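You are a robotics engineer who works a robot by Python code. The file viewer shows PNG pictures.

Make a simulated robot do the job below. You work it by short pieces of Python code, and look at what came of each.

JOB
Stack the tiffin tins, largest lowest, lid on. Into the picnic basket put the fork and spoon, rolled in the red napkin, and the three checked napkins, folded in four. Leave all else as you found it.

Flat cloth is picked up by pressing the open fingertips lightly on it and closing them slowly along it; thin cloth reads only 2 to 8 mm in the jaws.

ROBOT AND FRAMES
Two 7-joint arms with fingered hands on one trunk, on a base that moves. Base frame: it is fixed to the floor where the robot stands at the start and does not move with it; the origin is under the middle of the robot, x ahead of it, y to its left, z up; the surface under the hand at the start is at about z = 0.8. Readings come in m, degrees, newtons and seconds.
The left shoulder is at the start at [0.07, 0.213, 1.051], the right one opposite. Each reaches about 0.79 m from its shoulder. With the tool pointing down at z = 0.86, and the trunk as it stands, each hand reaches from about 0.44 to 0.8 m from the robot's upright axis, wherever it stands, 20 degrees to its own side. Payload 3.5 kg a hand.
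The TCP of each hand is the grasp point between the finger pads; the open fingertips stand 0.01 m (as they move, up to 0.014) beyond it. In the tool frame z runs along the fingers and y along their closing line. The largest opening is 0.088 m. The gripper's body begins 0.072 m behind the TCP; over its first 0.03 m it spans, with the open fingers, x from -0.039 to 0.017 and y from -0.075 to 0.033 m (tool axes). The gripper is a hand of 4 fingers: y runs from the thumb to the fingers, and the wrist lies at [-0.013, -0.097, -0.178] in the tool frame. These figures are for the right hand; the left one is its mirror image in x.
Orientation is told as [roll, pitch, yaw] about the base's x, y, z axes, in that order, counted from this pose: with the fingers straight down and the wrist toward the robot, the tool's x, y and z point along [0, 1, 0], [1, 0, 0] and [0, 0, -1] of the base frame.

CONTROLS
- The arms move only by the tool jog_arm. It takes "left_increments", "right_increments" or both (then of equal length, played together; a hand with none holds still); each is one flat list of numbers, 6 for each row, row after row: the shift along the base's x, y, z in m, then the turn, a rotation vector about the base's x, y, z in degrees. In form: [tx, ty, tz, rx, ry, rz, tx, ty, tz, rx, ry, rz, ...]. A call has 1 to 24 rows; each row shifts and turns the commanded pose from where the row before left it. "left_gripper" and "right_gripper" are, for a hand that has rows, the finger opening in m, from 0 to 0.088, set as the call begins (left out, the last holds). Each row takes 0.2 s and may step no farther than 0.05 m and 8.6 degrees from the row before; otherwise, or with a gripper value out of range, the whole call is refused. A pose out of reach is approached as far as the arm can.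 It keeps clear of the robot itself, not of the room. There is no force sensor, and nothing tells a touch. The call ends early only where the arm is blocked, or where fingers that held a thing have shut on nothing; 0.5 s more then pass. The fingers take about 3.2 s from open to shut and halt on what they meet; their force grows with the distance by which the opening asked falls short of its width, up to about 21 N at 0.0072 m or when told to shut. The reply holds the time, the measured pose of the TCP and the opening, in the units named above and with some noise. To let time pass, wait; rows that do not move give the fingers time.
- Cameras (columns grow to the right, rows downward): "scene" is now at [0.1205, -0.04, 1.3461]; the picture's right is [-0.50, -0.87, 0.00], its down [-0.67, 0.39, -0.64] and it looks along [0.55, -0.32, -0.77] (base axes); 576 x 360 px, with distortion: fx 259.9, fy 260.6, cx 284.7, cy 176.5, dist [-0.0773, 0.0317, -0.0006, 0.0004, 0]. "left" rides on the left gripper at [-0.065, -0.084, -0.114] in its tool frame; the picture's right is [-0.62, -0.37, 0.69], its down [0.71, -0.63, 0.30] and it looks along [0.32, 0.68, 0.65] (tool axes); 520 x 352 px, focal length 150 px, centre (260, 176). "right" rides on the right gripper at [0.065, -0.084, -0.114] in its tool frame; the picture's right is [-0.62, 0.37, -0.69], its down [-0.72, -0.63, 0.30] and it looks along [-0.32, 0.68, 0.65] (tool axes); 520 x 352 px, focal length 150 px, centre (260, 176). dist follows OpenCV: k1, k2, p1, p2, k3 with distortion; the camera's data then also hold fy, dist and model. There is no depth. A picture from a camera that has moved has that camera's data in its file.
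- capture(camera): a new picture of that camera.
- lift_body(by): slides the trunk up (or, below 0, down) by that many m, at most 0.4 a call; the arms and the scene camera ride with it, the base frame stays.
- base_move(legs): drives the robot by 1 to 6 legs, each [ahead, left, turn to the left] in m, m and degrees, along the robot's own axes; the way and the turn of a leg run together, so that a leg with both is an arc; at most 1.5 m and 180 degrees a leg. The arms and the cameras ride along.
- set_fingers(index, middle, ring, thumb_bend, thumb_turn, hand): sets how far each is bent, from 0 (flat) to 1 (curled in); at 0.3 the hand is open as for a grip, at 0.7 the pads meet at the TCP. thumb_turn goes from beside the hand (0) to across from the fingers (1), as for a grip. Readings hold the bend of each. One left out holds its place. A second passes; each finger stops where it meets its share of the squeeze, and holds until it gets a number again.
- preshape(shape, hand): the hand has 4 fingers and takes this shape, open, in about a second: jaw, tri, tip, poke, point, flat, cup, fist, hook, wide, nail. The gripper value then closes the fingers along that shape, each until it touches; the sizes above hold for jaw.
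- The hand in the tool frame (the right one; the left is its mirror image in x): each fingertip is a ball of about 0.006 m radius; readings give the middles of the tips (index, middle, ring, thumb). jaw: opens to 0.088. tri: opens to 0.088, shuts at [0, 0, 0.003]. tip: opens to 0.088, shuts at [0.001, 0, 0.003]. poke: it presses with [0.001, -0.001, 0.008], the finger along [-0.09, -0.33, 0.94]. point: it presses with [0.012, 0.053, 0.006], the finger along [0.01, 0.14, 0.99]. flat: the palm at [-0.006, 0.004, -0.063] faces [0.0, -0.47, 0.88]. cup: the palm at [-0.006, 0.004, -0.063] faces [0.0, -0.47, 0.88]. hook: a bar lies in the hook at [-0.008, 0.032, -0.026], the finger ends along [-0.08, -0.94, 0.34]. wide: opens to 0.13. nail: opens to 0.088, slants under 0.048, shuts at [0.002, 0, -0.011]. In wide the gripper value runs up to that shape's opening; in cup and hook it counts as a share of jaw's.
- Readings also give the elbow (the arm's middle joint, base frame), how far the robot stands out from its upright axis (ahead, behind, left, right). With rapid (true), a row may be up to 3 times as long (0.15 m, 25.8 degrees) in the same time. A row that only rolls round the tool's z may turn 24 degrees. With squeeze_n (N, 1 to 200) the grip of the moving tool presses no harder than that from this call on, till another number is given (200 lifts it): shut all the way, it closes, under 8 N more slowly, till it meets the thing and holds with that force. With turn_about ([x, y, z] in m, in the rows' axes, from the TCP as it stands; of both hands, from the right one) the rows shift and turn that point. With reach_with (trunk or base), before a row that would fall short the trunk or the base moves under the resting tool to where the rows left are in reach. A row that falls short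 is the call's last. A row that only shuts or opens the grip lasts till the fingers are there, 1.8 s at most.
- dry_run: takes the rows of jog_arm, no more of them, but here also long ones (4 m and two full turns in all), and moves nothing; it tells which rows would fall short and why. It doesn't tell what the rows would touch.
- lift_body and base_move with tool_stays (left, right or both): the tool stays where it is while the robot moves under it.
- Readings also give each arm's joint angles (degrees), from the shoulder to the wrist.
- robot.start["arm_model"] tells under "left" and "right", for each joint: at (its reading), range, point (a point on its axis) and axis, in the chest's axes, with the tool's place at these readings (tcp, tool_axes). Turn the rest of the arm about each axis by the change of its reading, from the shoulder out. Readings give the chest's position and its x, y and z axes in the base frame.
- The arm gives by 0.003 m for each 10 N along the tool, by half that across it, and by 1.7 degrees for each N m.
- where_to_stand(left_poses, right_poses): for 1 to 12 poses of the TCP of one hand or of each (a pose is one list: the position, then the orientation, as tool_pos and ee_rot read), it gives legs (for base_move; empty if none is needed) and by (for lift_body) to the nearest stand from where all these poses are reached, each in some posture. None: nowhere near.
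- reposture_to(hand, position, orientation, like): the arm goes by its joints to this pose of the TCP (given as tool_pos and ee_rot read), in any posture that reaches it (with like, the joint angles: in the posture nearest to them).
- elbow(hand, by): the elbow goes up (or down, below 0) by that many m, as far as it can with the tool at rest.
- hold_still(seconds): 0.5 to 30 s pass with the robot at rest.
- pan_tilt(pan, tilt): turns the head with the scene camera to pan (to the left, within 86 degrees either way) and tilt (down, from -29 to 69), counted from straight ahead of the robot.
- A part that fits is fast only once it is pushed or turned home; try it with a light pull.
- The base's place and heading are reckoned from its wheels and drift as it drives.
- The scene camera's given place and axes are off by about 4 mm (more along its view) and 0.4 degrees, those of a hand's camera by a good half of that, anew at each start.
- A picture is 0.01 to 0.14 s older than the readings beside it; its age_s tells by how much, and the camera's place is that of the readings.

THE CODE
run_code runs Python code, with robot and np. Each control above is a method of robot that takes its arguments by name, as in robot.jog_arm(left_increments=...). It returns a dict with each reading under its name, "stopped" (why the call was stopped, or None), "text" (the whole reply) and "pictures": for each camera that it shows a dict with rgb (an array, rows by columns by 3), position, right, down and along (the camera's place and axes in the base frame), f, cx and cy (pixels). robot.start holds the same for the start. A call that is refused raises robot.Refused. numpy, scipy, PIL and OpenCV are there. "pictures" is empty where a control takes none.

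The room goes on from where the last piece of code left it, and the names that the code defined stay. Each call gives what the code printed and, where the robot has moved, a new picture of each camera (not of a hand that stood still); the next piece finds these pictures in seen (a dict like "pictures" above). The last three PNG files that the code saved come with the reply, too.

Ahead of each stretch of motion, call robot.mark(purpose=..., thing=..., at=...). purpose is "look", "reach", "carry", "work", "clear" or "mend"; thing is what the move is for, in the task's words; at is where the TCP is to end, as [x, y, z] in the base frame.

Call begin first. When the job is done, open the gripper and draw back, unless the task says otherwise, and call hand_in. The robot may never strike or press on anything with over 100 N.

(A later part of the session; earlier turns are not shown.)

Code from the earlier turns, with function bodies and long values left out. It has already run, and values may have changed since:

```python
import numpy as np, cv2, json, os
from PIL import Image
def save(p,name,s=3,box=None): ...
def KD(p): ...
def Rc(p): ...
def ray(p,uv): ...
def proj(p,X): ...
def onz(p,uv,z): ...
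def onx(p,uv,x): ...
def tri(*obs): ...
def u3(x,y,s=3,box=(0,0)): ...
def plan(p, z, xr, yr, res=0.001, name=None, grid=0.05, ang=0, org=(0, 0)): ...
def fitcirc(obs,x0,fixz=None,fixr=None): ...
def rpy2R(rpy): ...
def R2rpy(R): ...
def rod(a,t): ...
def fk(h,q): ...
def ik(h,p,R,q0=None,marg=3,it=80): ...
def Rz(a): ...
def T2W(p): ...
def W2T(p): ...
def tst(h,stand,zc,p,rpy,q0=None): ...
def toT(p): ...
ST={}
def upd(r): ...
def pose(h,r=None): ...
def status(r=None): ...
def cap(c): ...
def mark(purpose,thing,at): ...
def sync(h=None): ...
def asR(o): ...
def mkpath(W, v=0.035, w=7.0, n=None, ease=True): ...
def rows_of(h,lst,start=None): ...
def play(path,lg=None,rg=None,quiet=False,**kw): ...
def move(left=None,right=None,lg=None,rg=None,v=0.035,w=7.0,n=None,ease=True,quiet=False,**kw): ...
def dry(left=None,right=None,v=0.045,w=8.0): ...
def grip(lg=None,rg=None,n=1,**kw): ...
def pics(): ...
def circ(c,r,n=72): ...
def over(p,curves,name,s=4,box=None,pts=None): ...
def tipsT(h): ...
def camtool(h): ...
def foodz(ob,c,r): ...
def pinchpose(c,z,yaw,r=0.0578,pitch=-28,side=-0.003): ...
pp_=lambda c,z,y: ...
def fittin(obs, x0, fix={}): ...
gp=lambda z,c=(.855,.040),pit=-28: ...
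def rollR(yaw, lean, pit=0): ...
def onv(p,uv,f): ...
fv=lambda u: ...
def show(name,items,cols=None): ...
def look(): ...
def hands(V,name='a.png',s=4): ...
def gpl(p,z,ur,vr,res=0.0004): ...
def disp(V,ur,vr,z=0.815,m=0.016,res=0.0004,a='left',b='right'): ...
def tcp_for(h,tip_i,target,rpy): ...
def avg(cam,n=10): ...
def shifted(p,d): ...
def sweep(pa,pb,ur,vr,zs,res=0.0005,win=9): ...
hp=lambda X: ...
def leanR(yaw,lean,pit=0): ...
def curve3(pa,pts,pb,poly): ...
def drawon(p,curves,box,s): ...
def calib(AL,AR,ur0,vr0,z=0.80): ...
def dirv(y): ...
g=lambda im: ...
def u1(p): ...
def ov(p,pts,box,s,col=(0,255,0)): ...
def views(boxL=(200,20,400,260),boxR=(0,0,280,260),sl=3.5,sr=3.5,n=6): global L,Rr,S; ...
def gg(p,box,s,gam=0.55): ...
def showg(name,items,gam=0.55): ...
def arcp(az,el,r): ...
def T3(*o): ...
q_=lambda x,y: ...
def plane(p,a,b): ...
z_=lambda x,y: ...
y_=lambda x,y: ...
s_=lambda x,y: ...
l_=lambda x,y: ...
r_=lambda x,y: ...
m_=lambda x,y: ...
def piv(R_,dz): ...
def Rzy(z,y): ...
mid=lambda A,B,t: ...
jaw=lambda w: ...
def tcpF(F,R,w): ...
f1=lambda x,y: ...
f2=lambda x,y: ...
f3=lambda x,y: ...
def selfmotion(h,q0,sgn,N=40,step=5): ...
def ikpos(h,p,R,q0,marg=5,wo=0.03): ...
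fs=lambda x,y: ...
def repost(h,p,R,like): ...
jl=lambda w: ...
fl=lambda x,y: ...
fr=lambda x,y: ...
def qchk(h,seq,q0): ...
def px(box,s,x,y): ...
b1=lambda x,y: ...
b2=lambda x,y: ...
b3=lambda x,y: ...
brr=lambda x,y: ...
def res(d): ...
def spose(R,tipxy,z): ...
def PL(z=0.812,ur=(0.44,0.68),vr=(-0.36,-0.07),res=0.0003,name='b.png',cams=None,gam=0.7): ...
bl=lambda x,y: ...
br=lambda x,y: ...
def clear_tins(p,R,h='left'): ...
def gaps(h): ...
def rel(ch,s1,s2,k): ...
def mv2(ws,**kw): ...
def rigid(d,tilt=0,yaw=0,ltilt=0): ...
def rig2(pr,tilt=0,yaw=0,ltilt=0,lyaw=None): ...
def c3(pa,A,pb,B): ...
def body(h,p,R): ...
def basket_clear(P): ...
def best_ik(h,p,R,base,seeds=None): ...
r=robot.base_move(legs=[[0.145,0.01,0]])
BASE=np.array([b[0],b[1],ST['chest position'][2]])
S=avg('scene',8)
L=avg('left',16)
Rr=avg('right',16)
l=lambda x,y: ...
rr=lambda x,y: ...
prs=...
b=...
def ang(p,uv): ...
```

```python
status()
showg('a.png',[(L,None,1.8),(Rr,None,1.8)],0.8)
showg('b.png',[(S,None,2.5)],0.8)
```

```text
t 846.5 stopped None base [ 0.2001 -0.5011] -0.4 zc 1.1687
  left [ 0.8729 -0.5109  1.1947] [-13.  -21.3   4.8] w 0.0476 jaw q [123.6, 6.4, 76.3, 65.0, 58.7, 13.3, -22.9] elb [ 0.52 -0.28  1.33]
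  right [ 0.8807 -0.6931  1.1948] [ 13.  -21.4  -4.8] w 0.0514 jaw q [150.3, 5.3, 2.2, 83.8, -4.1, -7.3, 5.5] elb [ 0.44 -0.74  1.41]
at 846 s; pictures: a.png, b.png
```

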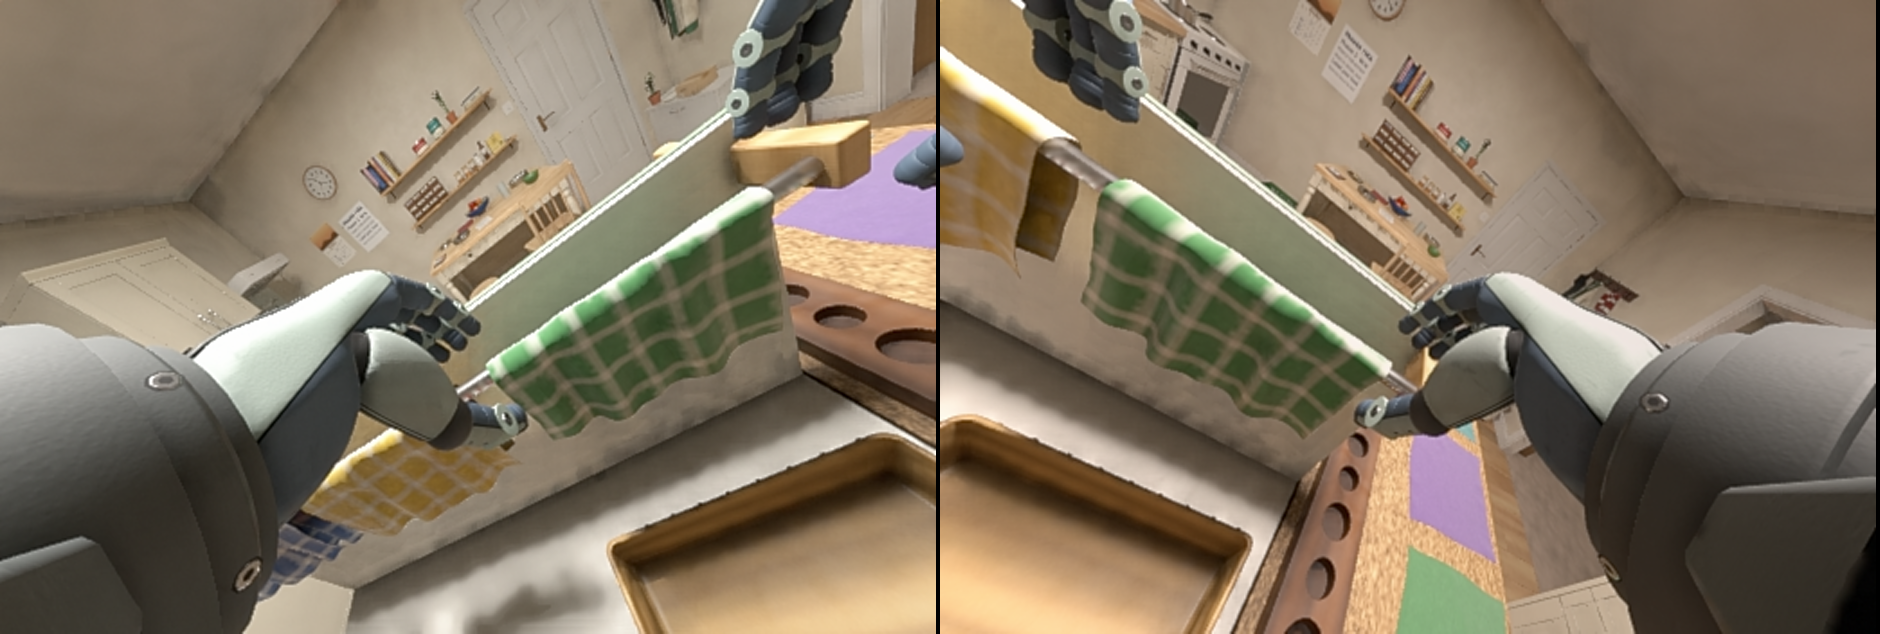

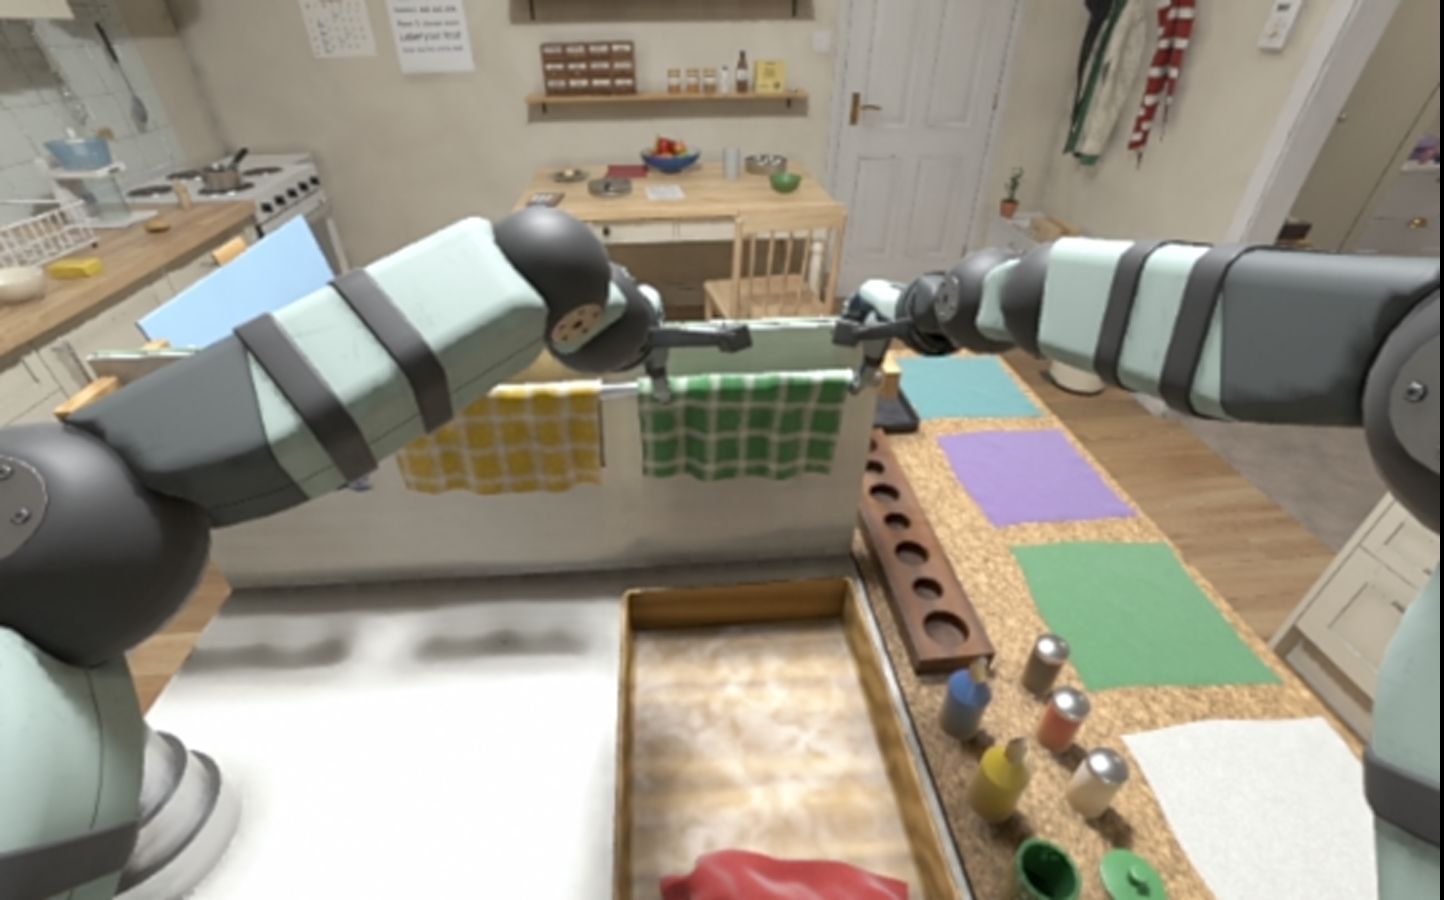

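```python
L_a,R_a=L,Rr
RL=leanR(0,12,-22);RR=leanR(0,-12,-22)
pl=np.array([0.932,-0.513,1.163]);pr=np.array([0.938,-0.686,1.163])
qchk('left',[(pl,RL),(pl+[0.012,0,-0.03],RL)],ST['left_joints'] if 'left_joints' in ST else [124,6,76,65,59,13,-23])
qchk('right',[(pr,RR),(pr+[0.012,0,-0.03],RR)],ST['right_joints'] if 'right_joints' in ST else [150,5,2,84,-4,-7,6])
print([k for k in ST.keys()])
print(pl+RL@[-0.065,-0.084,-0.114],pr+RR@[0.065,-0.084,-0.114])
print(pl+jl(0.05)@RL.T,pr+jaw(0.05)@RR.T)
d=dry(left=[(pl,RL),(pl+[0.012,0,-0.03],RL)],right=[(pr,RR),(pr+[0.012,0,-0.03],RR)])
```

```text
[115.  -4.  70.  39.  49.   6. -34.] 0.0001 [ 0.54 -0.34  1.28]
[111.  -5.  69.  37.  46.   6. -35.] 0.0002 [ 0.54 -0.34  1.27]
[135.   4.   3.  65.  -4. -11.   6.] 0.0 [ 0.5  -0.73  1.36]
[130.   4.   3.  63.  -5.  -9.   6.] 0.0001 [ 0.51 -0.73  1.34]
['stopped', 'text', 'clock', 'left_tool_pos', 'left_ee_rot', 'left_width', 'left_shape', 'left_bend', 'left_fingertips', 'left_joint angles', 'left_elbow', 'right_tool_pos', 'right_ee_rot', 'right_width', 'right_shape', 'right_bend', 'right_fingertips', 'right_joint angles', 'right_elbow', 'trunk travel left (down, up)', 'robot x, y, heading', 'stands out', 'chest position', 'chest axes', 'head pan, tilt', 'pictures']
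[ 0.8114 -0.5611  1.2491] [ 0.8174 -0.6379  1.2491]
[[ 0.9619 -0.5161  1.1727]
 [ 0.9619 -0.5024  1.1698]
 [ 0.9607 -0.4881  1.1696]
 [ 0.9035 -0.5161  1.1486]] [[ 0.9679 -0.6829  1.1727]
 [ 0.9679 -0.6966  1.1698]
 [ 0.9667 -0.7109  1.1696]
 [ 0.9095 -0.6829  1.1486]]
every row is in reach
left fingertips at the last pose, as now bent (base frame): [[0.866, -0.68, 1.143], [0.869, -0.667, 1.14], [0.871, -0.653, 1.14], [0.81, -0.67, 1.12]]
right fingertips at the last pose, as now bent (base frame): [[0.843, -0.845, 1.143], [0.841, -0.859, 1.139], [0.838, -0.873, 1.14], [0.785, -0.835, 1.119]]
at 846 s; pictures: scene
```

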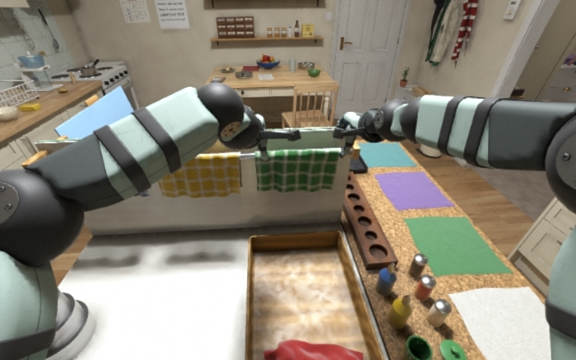

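```python
mark('reach','green checked napkin',[0.944,-0.513,1.135])
move(left=[(pl,RL)],right=[(pr,RR)],v=0.025)
L=avg('left',12);Rr=avg('right',12)
showg('a.png',[(L,(200,40,480,290),3.4),(Rr,(40,40,320,290),3.4)],0.8)
print(L['position'],Rr['position'])
```

```text
left rows 4 at [ 0.9318 -0.5134  1.1628] [-12.9 -21.4   4.7] w 0.0476 err [-0.2 -0.4 -0.2] 0.1 t 847.7
right rows 4 at [ 0.9371 -0.6866  1.1628] [ 13.  -21.5  -4.7] w 0.0514 err [-0.9 -0.6 -0.2] 0.2 t 847.7
[ 0.8115 -0.5615  1.2485] [ 0.8161 -0.6387  1.2503]
at 848 s; pictures: scene, right, left, a.png
```

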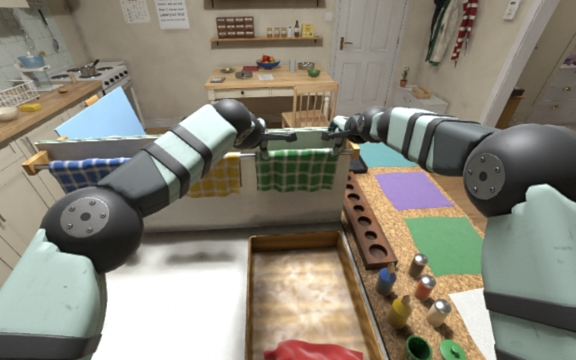

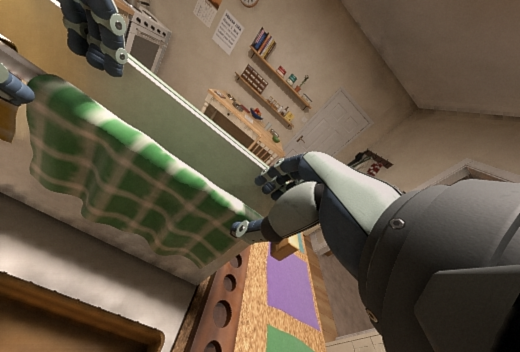

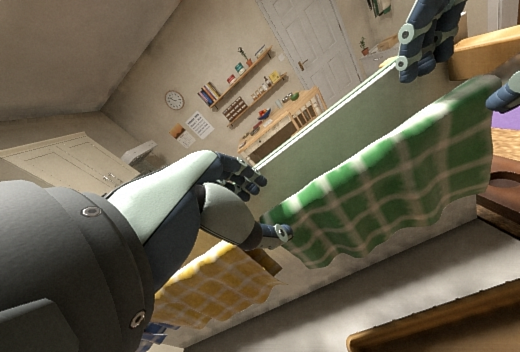

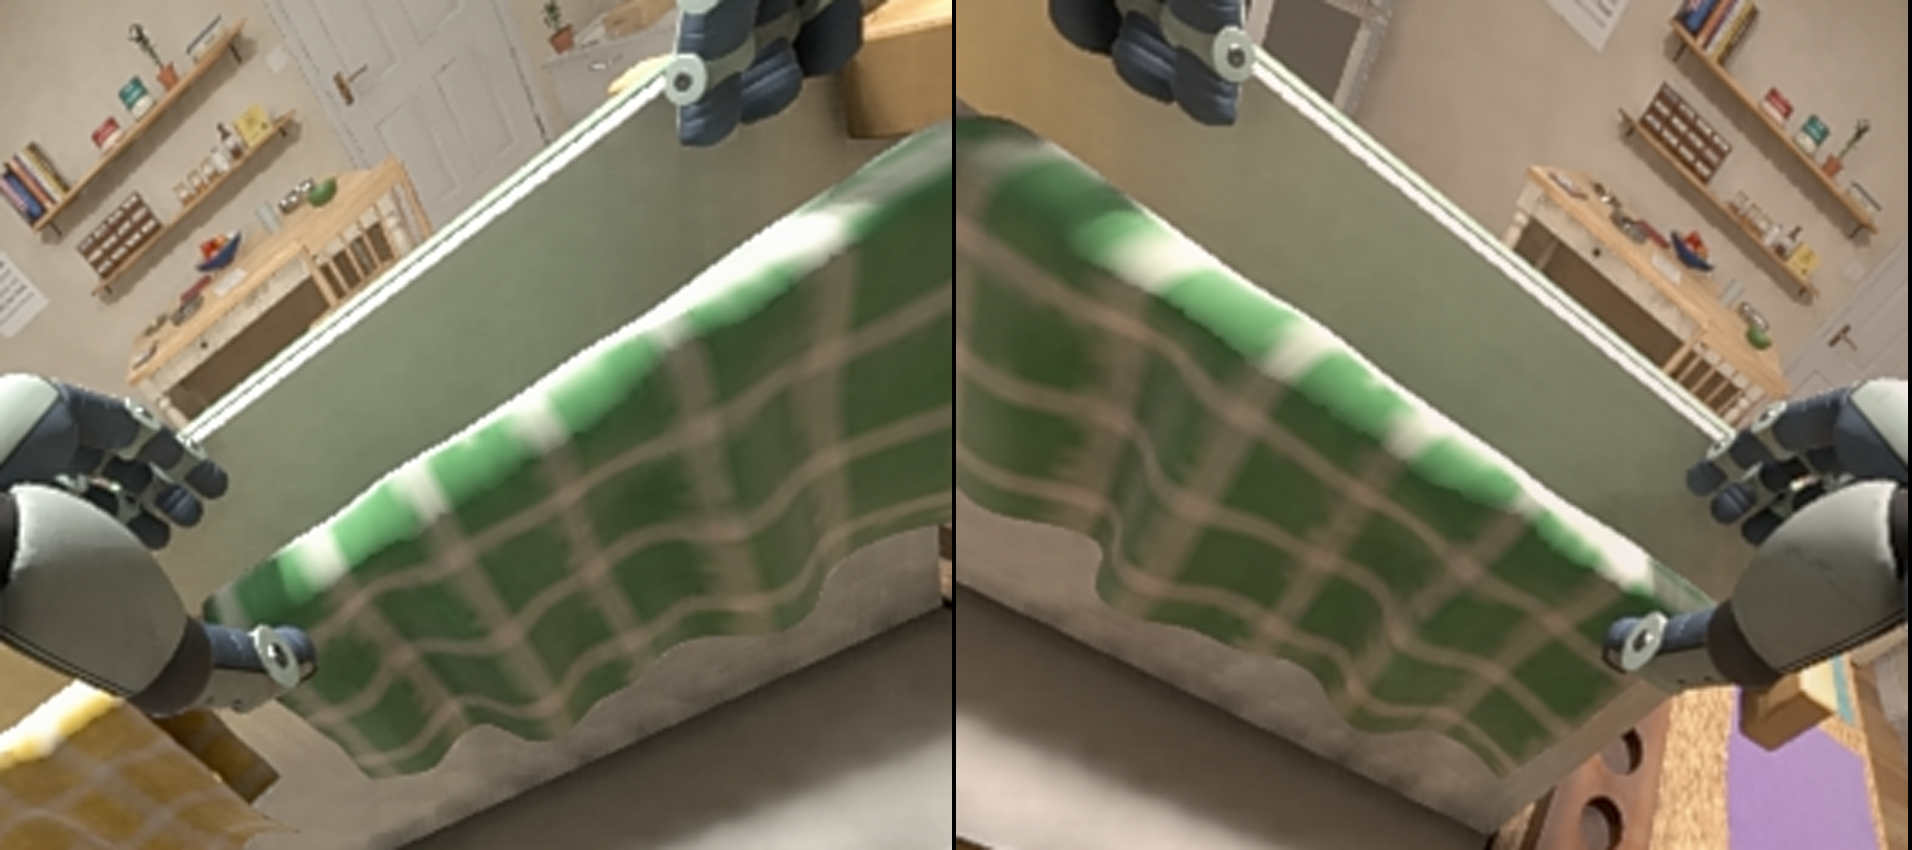

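```python
def elev(p,u,vr,zr,res=0.0004,gam=0.8,grid=0.02):
    vs=np.arange(vr[1],vr[0],-res);zs=np.arange(zr[1],zr[0],-res)
    Z,V=np.meshgrid(zs,vs,indexing='ij')
    P=np.stack([np.full_like(Z,u),V,Z],-1).reshape(-1,3)
    K,D=KD(p); cc=(P-p['position'])@Rc(p).T
    zz=np.maximum(cc[:,2],1e-4); x=cc[:,0]/zz;y=cc[:,1]/zz; r2=x*x+y*y
    f=1+D[0]*r2+D[1]*r2*r2
    uu=(K[0,0]*x*f+K[0,2]).clip(-50,2000);vv=(K[1,1]*y*f+K[1,2]).clip(-50,2000)
    im=cv2.remap(p['rgb'].astype('f4'),uu.reshape(Z.shape).astype('f4'),vv.reshape(Z.shape).astype('f4'),cv2.INTER_CUBIC)
    im=np.ascontiguousarray((255*(im.clip(0,255)/255.)**gam).astype('u1'))
    if grid:
        ov=im.copy()
        for gz in np.arange(np.ceil(zr[0]/grid)*grid,zr[1],grid):
            i=int(round((zr[1]-gz)/res));cv2.line(ov,(0,i),(im.shape[1],i),(0,200,255),1)
            for a in(im,ov):cv2.putText(a,'%.2f'%gz,(2,i-2),0,0.4,(0,0,255),1)
        for gv in np.arange(np.ceil(vr[0]/grid)*grid,vr[1],grid):
            j=int(round((vr[1]-gv)/res));cv2.line(ov,(j,0),(j,im.shape[0]),(0,200,255),1)
            for a in(im,ov):cv2.putText(a,'%.2f'%gv,(j+2,12),0,0.4,(0,0,255),1)
        im=cv2.addWeighted(im,0.7,ov,0.3,0)
    return im
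def sweep(pa,pb,vr,zr,us):
    out=[]
    for u in us:
        a=elev(pa,u,vr,zr,0.0007,1,0).astype('f4').mean(2);b=elev(pb,u,vr,zr,0.0007,1,0).astype('f4').mean(2)
        a-=a.mean();b-=b.mean();out.append((a*b).sum()/np.sqrt((a*a).sum()*(b*b).sum()))
    return np.array(out)
us=np.arange(0.92,0.975,0.002)
for nm,pa,pb in(('L',L_a,L),('R',R_a,Rr)):
    s=sweep(pa,pb,(-0.66,-0.53),(1.115,1.16),us);print(nm,us[s.argmax()],s.round(2))
ims=[elev(p,0.945,(-0.76,-0.44),(1.07,1.19)) for p in(L_a,L,R_a,Rr)]
Image.fromarray(np.vstack([np.hstack(ims[:2]),np.hstack(ims[2:])])).save('a.png')
```

```text
L 0.9660000000000001 [0.86 0.82 0.8  0.81 0.83 0.84 0.85 0.87 0.88 0.89 0.9  0.91 0.92 0.92 0.93 0.94 0.95 0.95 0.96 0.97 0.97 0.98 0.98 0.98 0.98 0.98 0.98 0.97]
R 0.9480000000000001 [0.79 0.85 0.9  0.93 0.95 0.96 0.96 0.95 0.96 0.97 0.98 0.98 0.99 0.99 0.99 0.99 0.99 0.99 0.98 0.97 0.96 0.95 0.94 0.93 0.92 0.9  0.89 0.88]
at 848 s; pictures: a.png
```

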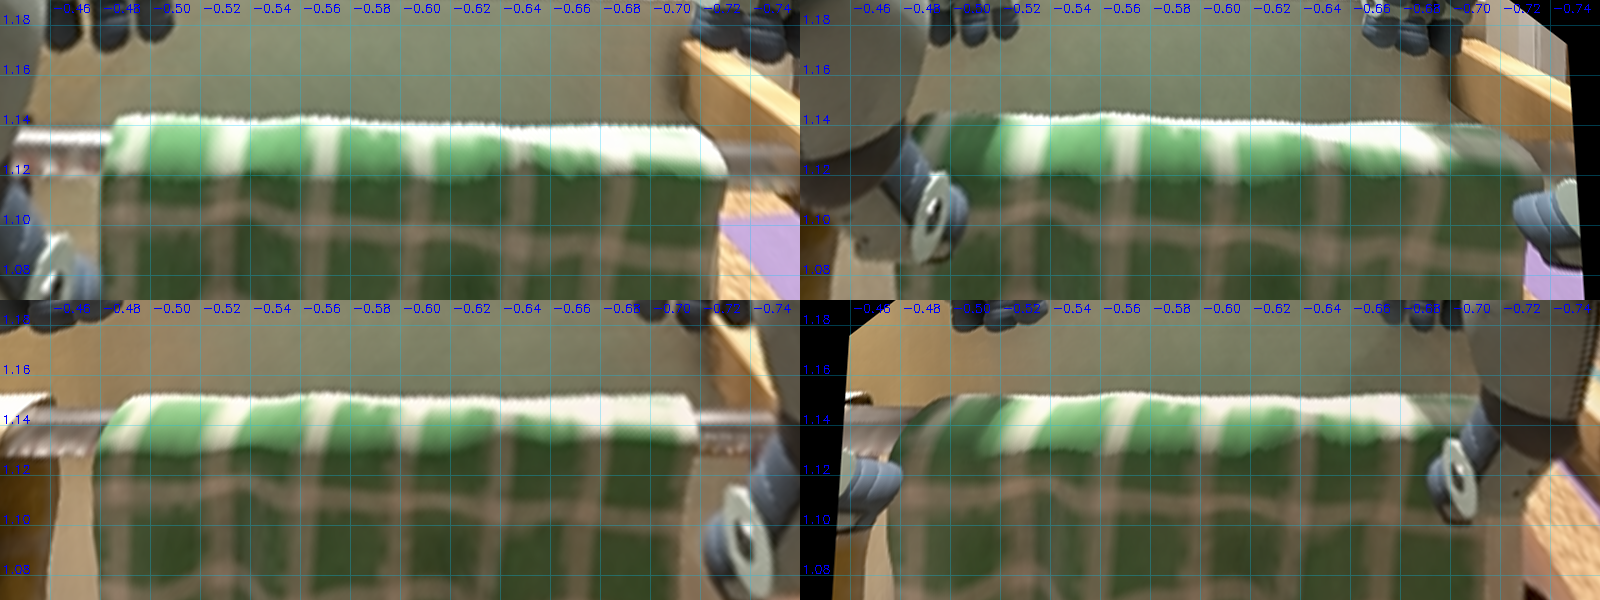

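```python
pl=np.array([0.943,-0.511,1.134]);pr=np.array([0.950,-0.691,1.136])
mark('reach','green checked napkin',pl)
move(left=[(pl,RL)],right=[(pr,RR)],lg=0.04,rg=0.04,v=0.01)
grip(lg=0.004,rg=0.004,squeeze_n=5)
for h in('left','right'): print(h,tipsT(h).round(4),gaps(h))
L=avg('left',8);Rr=avg('right',8)
showg('a.png',[(L,(200,20,520,290),3),(Rr,(0,20,320,290),3)],0.8)
```

```text
left rows 5 at [ 0.9432 -0.5114  1.1348] [-13.  -21.5   4.7] w 0.0399 err [ 0.2 -0.4  0.8] 0.2 t 850.0
right rows 5 at [ 0.9499 -0.6899  1.1359] [ 13.  -21.5  -4.8] w 0.0403 err [-0.1  1.1 -0.1] 0.1 t 850.0
left rows 1 at [ 0.9444 -0.5108  1.1378] [-13.1 -21.8   4.7] w 0.0088 err [1.4 0.2 3.8] 0.4 t 852.1
right rows 1 at [ 0.9501 -0.6903  1.1358] [ 13.  -21.5  -4.6] w 0.0098 err [ 0.1  0.7 -0.2] 0.2 t 852.1
left [[ 0.9579 -0.5159  1.1394]
 [ 0.9586 -0.5012  1.1357]
 [ 0.9582 -0.4874  1.1384]
 [ 0.9325 -0.5126  1.1302]] (array([0.0152, 0.017 , 0.0249]), array([[-0.0052,  0.0127,  0.0047],
       [ 0.0099,  0.0131,  0.0054],
       [ 0.0228,  0.0148,  0.0001],
       [-0.0002, -0.014 ,  0.0027]]))
right [[ 0.9603 -0.6845  1.1364]
 [ 0.9607 -0.6997  1.1337]
 [ 0.9603 -0.7129  1.1325]
 [ 0.9346 -0.6884  1.1264]] (array([0.0158, 0.0173, 0.024 ]), array([[ 0.0057,  0.0093,  0.0044],
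       [-0.0097,  0.0098,  0.004 ],
       [-0.0229,  0.01  ,  0.0024],
       [-0.0001, -0.0179,  0.0031]]))
at 852 s; pictures: scene, right, left, a.png
```

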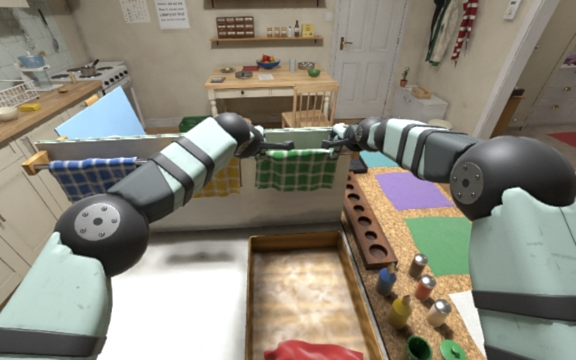

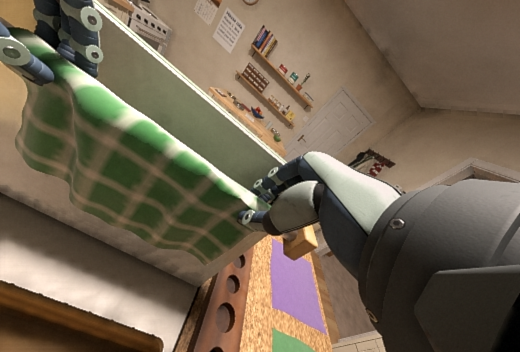

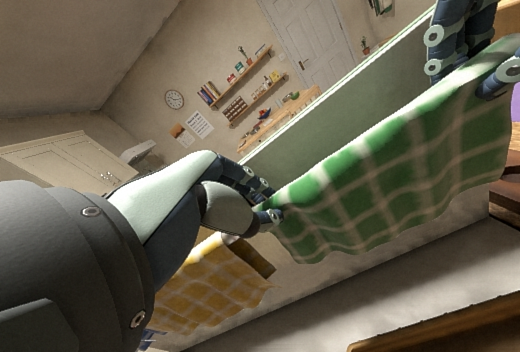

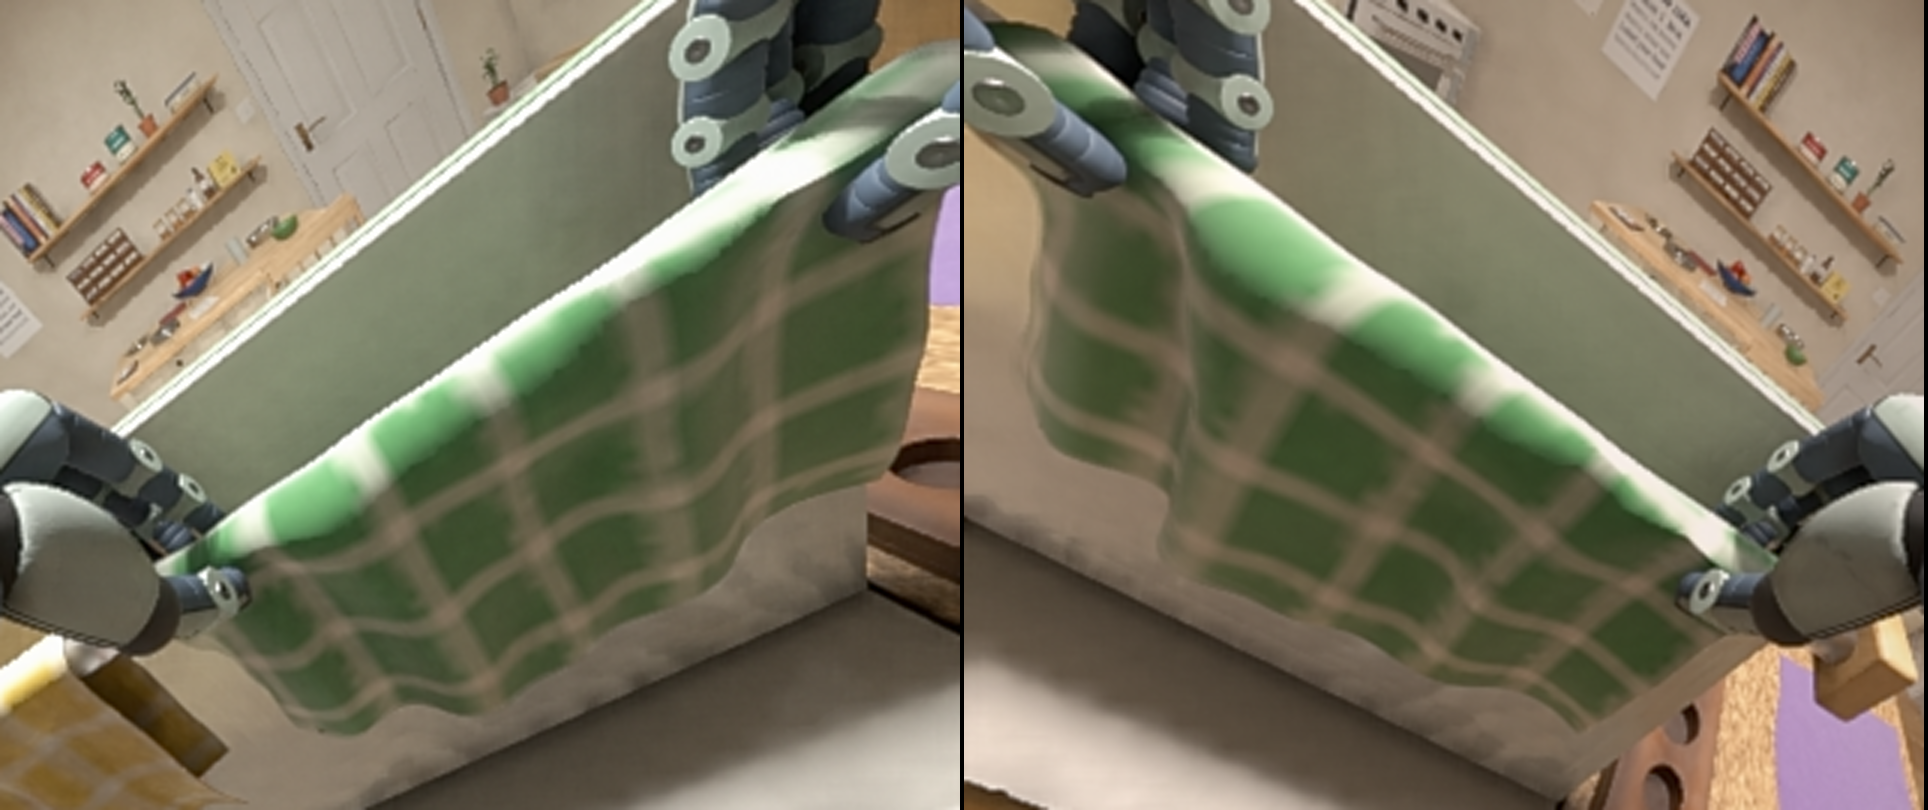

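```python
up=np.array([-0.3,0,0.954])
pl2=np.array([0.9445,-0.511,1.134])+0.019*up;pr2=np.array([0.947,-0.691,1.134])+0.019*up
mark('work','green checked napkin',pl2)
move(left=[(pl2,RL)],right=[(pr2,RR)],n=10,ease=False)
for h in('left','right'): print(h,tipsT(h).round(4),gaps(h)[0])
L=avg('left',8);Rr=avg('right',8)
showg('a.png',[(L,(200,20,520,290),3),(Rr,(0,20,320,290),3)],0.8)
```

```text
left rows 10 at [ 0.9387 -0.5113  1.1523] [-13.  -21.5   4.7] w 0.0063 err [-0.1 -0.3  0.2] 0.2 t 854.7
right rows 10 at [ 0.94   -0.6905  1.152 ] [ 13.  -21.4  -4.7] w 0.008 err [-1.3  0.5 -0.1] 0.2 t 854.7
left [[ 0.9438 -0.5156  1.1523]
 [ 0.9457 -0.502   1.1504]
 [ 0.9479 -0.4878  1.1511]
 [ 0.9323 -0.5127  1.1488]] [0.0003 0.0052 0.0175]
right [[ 0.9452 -0.6857  1.1517]
 [ 0.9474 -0.6993  1.1508]
 [ 0.9473 -0.7137  1.1506]
 [ 0.9331 -0.6896  1.1484]] [0.0011 0.0054 0.0161]
at 855 s; pictures: scene, right, left, a.png
```

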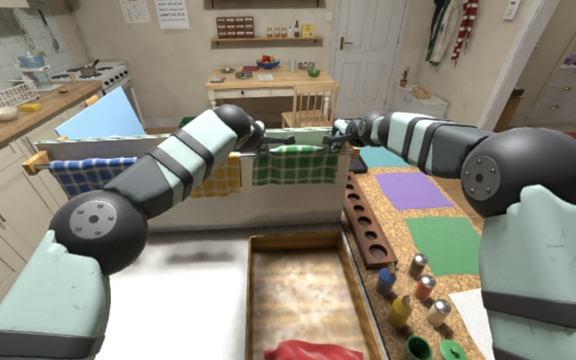

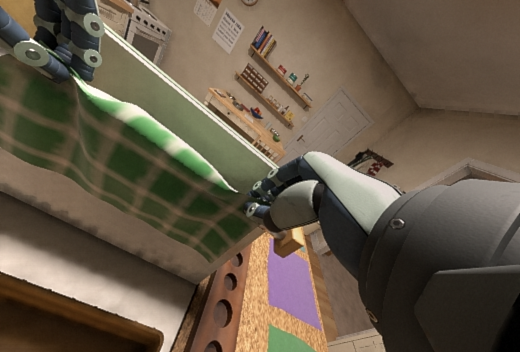

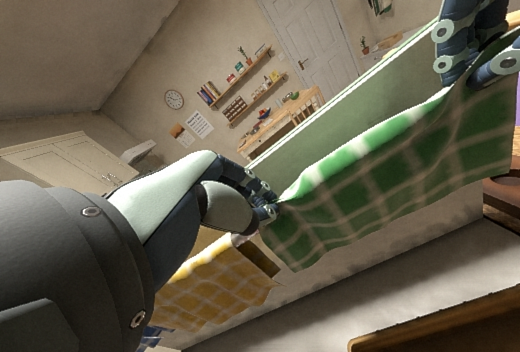

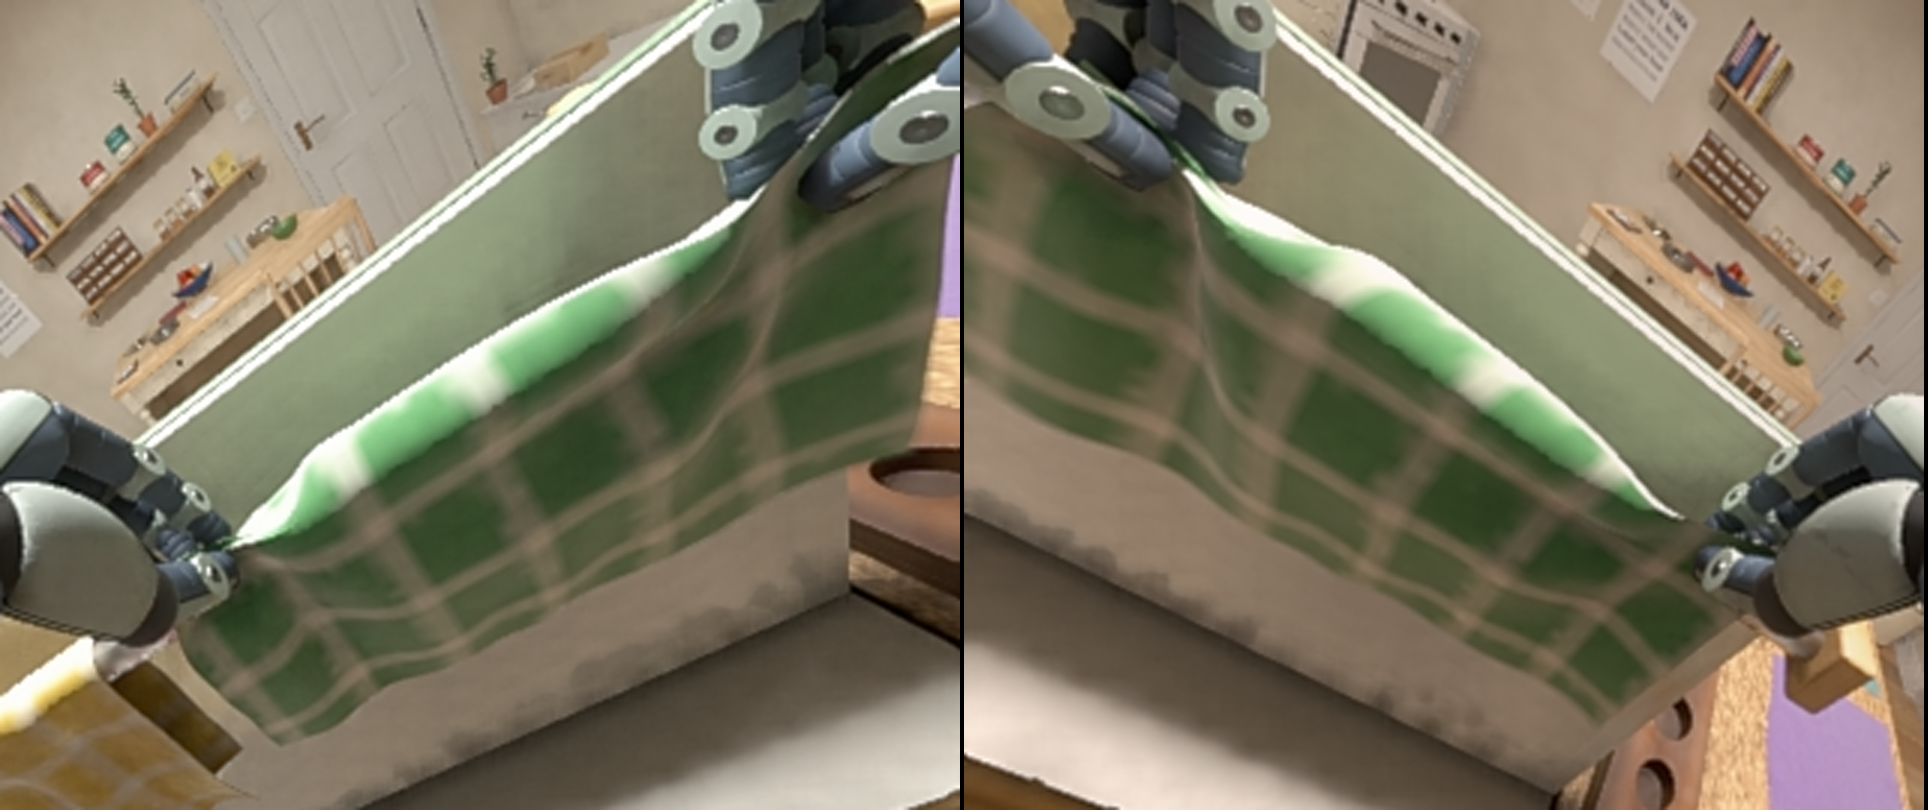

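```python
RL2=leanR(-5,16,-22);RR2=leanR(5,-16,-22)
wl=[([0.934,-0.512,1.19],RL),([0.905,-0.513,1.235],RL),([0.80,-0.513,1.235],RL)]
wr=[([0.937,-0.690,1.19],RR),([0.910,-0.689,1.235],RR),([0.806,-0.689,1.235],RR)]
qchk('left',wl,ST['left_joint angles']);qchk('right',wr,ST['right_joint angles'])
d=dry(left=wl,right=wr)
```

```text
[117.  -8.  68.  30.  50.  -1. -36.] 0.0001 [ 0.53 -0.36  1.29]
[124.  -5.  71.  38.  56.  -0. -34.] 0.0001 [ 0.51 -0.34  1.32]
[131.  10.  82.  79.  70.  14. -13.] 0.0 [ 0.49 -0.26  1.36]
[137.   5.   3.  63.  -4. -15.   6.] 0.0001 [ 0.49 -0.74  1.36]
[145.   5.   3.  68.  -4. -18.   7.] 0.0001 [ 0.46 -0.74  1.39]
[165.   6.   1.  99.  -3.  -8.   6.] 0.0001 [ 0.37 -0.74  1.45]
every row is in reach
left fingertips at the last pose, as now bent (base frame): [[0.701, -0.652, 1.235], [0.706, -0.639, 1.233], [0.708, -0.625, 1.233], [0.69, -0.646, 1.232]]
right fingertips at the last pose, as now bent (base frame): [[0.677, -0.816, 1.235], [0.676, -0.83, 1.234], [0.674, -0.844, 1.233], [0.664, -0.818, 1.231]]
at 856 s; pictures: scene
```

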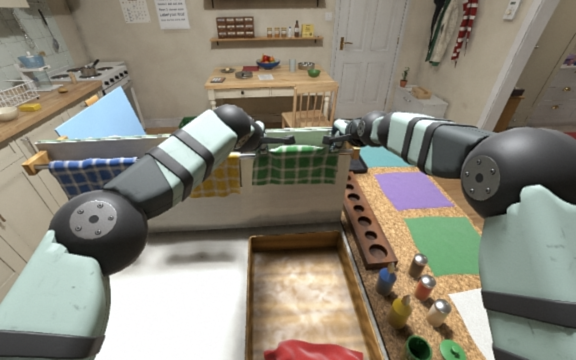

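```python
wl=[([0.934,-0.512,1.19],RL),([0.895,-0.513,1.22],RL),([0.80,-0.513,1.19],RL)]
wr=[([0.937,-0.690,1.19],RR),([0.900,-0.689,1.22],RR),([0.806,-0.689,1.19],RR)]
mark('carry','green checked napkin',wl[-1][0])
move(left=wl,right=wr,lg=0,rg=0,squeeze_n=12,v=0.02)
for h in('left','right'): print(h,gaps(h)[0])
L=avg('left',8);Rr=avg('right',8);S=avg('scene',6)
showg('a.png',[(L,(200,20,520,290),3),(Rr,(0,20,320,290),3)],0.8)
status()
```

```text
left rows 11 at [ 0.7995 -0.5132  1.1898] [-13.  -21.6   4.9] w 0.0038 err [-0.5 -0.2 -0.2] 0.1 t 859.1
right rows 11 at [ 0.8046 -0.6878  1.1904] [ 13.  -21.5  -4.8] w 0.0046 err [-1.4  1.2  0.4] 0.1 t 859.1
left [0.0002 0.0029 0.0129]
right [-0.0005  0.0023  0.0122]
t 859.1 stopped None base [ 0.2    -0.5011] -0.4 zc 1.1683
  left [ 0.7995 -0.5132  1.1898] [-13.  -21.6   4.9] w 0.0038 jaw q [128.2, 12.3, 79.9, 87.7, 68.1, 18.9, -7.1] elb [ 0.5  -0.25  1.35]
  right [ 0.8046 -0.6878  1.1904] [ 13.  -21.5  -4.8] w 0.0046 jaw q [163.5, 5.6, 1.8, 104.9, -3.2, 0.6, 5.2] elb [ 0.38 -0.74  1.44]
at 859 s; pictures: scene, right, left, a.png
```

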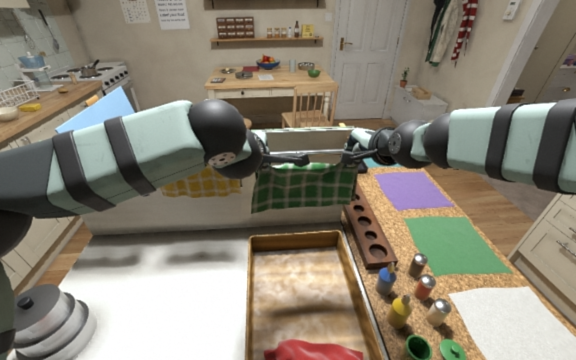

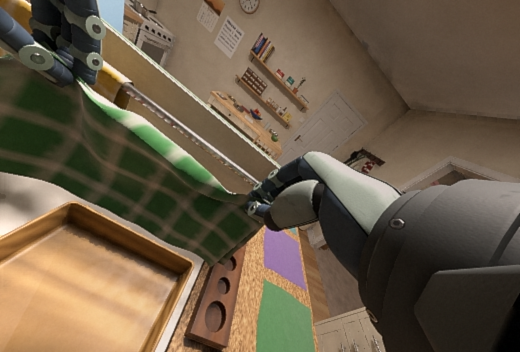

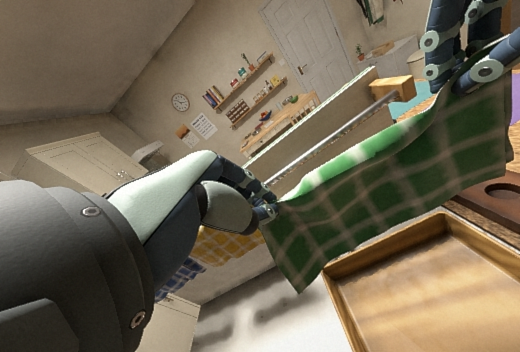

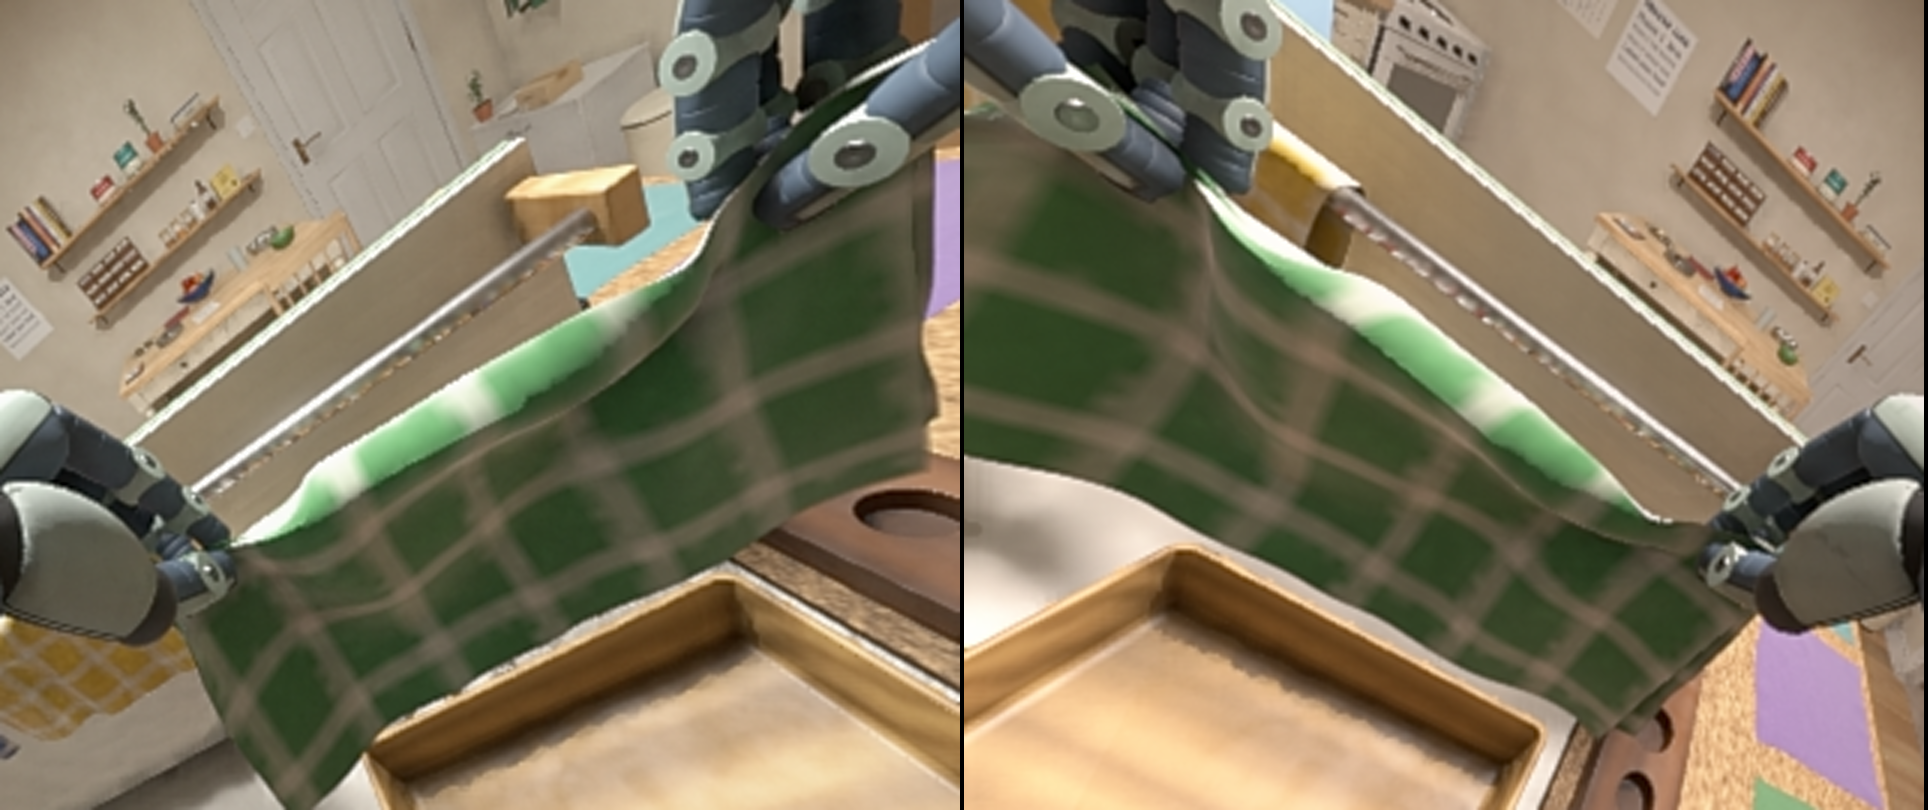

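```python
mark('carry','green checked napkin',[0.80,-0.313,1.19])
r=upd(robot.base_move(legs=[[0,0.20,0]]));print(r['stopped']);sync();status()
print(ST['chest position'],BASE)
```

```text
None
t 861.6 stopped None base [ 0.1954 -0.3032] 0.0 zc 1.1685
  left [ 0.8003 -0.3153  1.1906] [-12.9 -21.6   4.8] w 0.0038 jaw q [128.2, 12.3, 79.9, 87.6, 68.1, 18.7, -7.3] elb [ 0.5  -0.06  1.35]
  right [ 0.8048 -0.4904  1.1899] [ 13.  -21.5  -4.9] w 0.0046 jaw q [163.5, 5.6, 1.8, 105.0, -3.3, 0.7, 5.2] elb [ 0.38 -0.55  1.44]
[0.1448, -0.3353, 1.1685] [ 0.2001 -0.5011  1.1687]
at 862 s; pictures: scene, right, left
```

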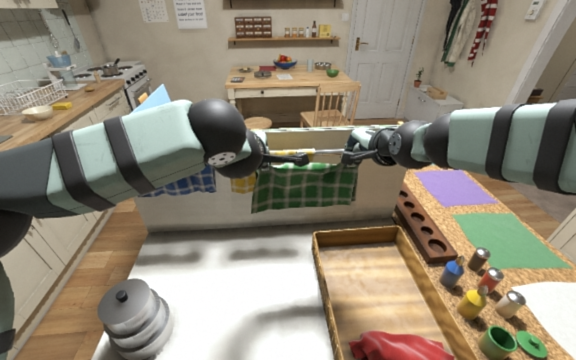

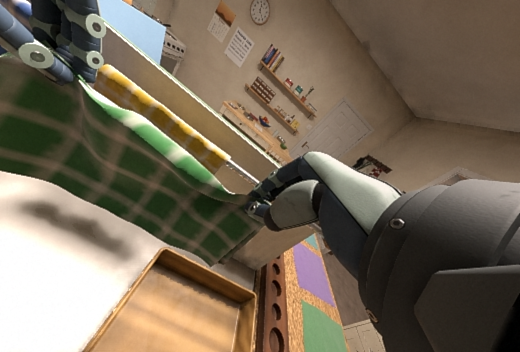

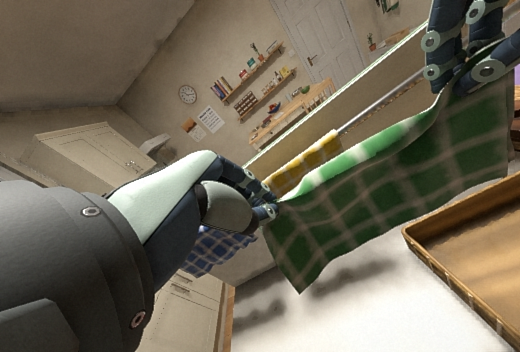

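```python
def setbase():
    global BASE
    b=W2T(list(ST['robot x, y, heading'][:2])+[0]);BASE=np.array([b[0],b[1],ST['chest position'][2]])
setbase();print(BASE)
RLb=leanR(0,14,-28);RRb=leanR(0,-14,-28)
vl,vr=-0.182,-0.358
wl=[([0.835,vl-0.02,1.02],RL),([0.835,vl,0.955],RLb),([0.765,vl,0.87],RLb),([0.72,vl,0.832],RLb),([0.69,vl,0.823],RLb)]
wr=[([0.840,vr-0.02,1.02],RR),([0.840,vr,0.955],RRb),([0.770,vr,0.87],RRb),([0.725,vr,0.832],RRb),([0.695,vr,0.823],RRb)]
qchk('left',wl,ST['left_joint angles']);qchk('right',wr,ST['right_joint angles'])
d=dry(left=wl,right=wr)
for p,R in wl: print(clear_tins(np.array(p),R))
for p,R in wr: print(basket_clear(body('right',np.array(p),R)),body('right',np.array(p),R)[:,2].min())
print(np.array(wl[-1][0])+RLb@[-0.065,-0.084,-0.114],np.array(wr[-1][0])+RRb@[0.065,-0.084,-0.114])
```

```text
[ 0.1954 -0.3032  1.1685]
[110.  32.  67.  98.  41.  35. -26.] 0.0 [0.52 0.04 1.25]
[102.  35.  58. 100.  17.  46. -37.] 0.0001 [0.52 0.06 1.21]
[ 96.  34.  42. 109. -10.  59. -48.] 0.0002 [0.52 0.06 1.17]
[ 94.  26.  26. 112. -35.  67. -56.] 0.0001 [0.53 0.03 1.16]
[ 95.  16.  12. 115. -54.  74. -59.] 0.0002 [ 0.55 -0.01  1.17]
[135.  -9.  11.  97.   8.  22.  19.] 0.0 [ 0.49 -0.46  1.36]
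[124. -13.  13.  95.  15.  37.  26.] 0.0 [ 0.52 -0.44  1.31]
[113. -14.  17. 103.  28.  55.  35.] 0.0001 [ 0.54 -0.44  1.25]
[104. -12.  23. 106.  43.  65.  42.] 0.0001 [ 0.55 -0.45  1.21]
[ 98.  -6.  31. 109.  58.  72.  46.] 0.0003 [ 0.56 -0.47  1.19]
every row is in reach
left fingertips at the last pose, as now bent (base frame): [[0.652, -0.307, 0.823], [0.655, -0.293, 0.821], [0.656, -0.28, 0.821], [0.642, -0.301, 0.818]]
right fingertips at the last pose, as now bent (base frame): [[0.627, -0.474, 0.823], [0.625, -0.487, 0.821], [0.616, -0.499, 0.818], [0.616, -0.475, 0.819]]
[0.158 0.166 0.18  0.238]
[0.107 0.096 0.101 0.184]
[0.086 0.059 0.07  0.166]
[0.081 0.067 0.09  0.174]
[0.074 0.078 0.108 0.183]
[0.177 0.201 0.167 0.194 0.216 0.195 0.257 0.261] 1.0357673151964841
[0.107 0.147 0.109 0.119 0.151 0.135 0.176 0.177] 0.96274897819664
[0.043 0.099 0.063 0.046 0.069 0.06  0.097 0.093] 0.87774897819664
[-0.001 -0.001 -0.001 -0.001  0.038  0.042  0.068  0.055] 0.83974897819664
[-0.001 -0.001 -0.001 -0.001  0.032 -0.001  0.062  0.046] 0.83074897819664
[ 0.5623 -0.2303  0.8981] [ 0.5673 -0.3097  0.8981]
at 862 s; pictures: scene
```

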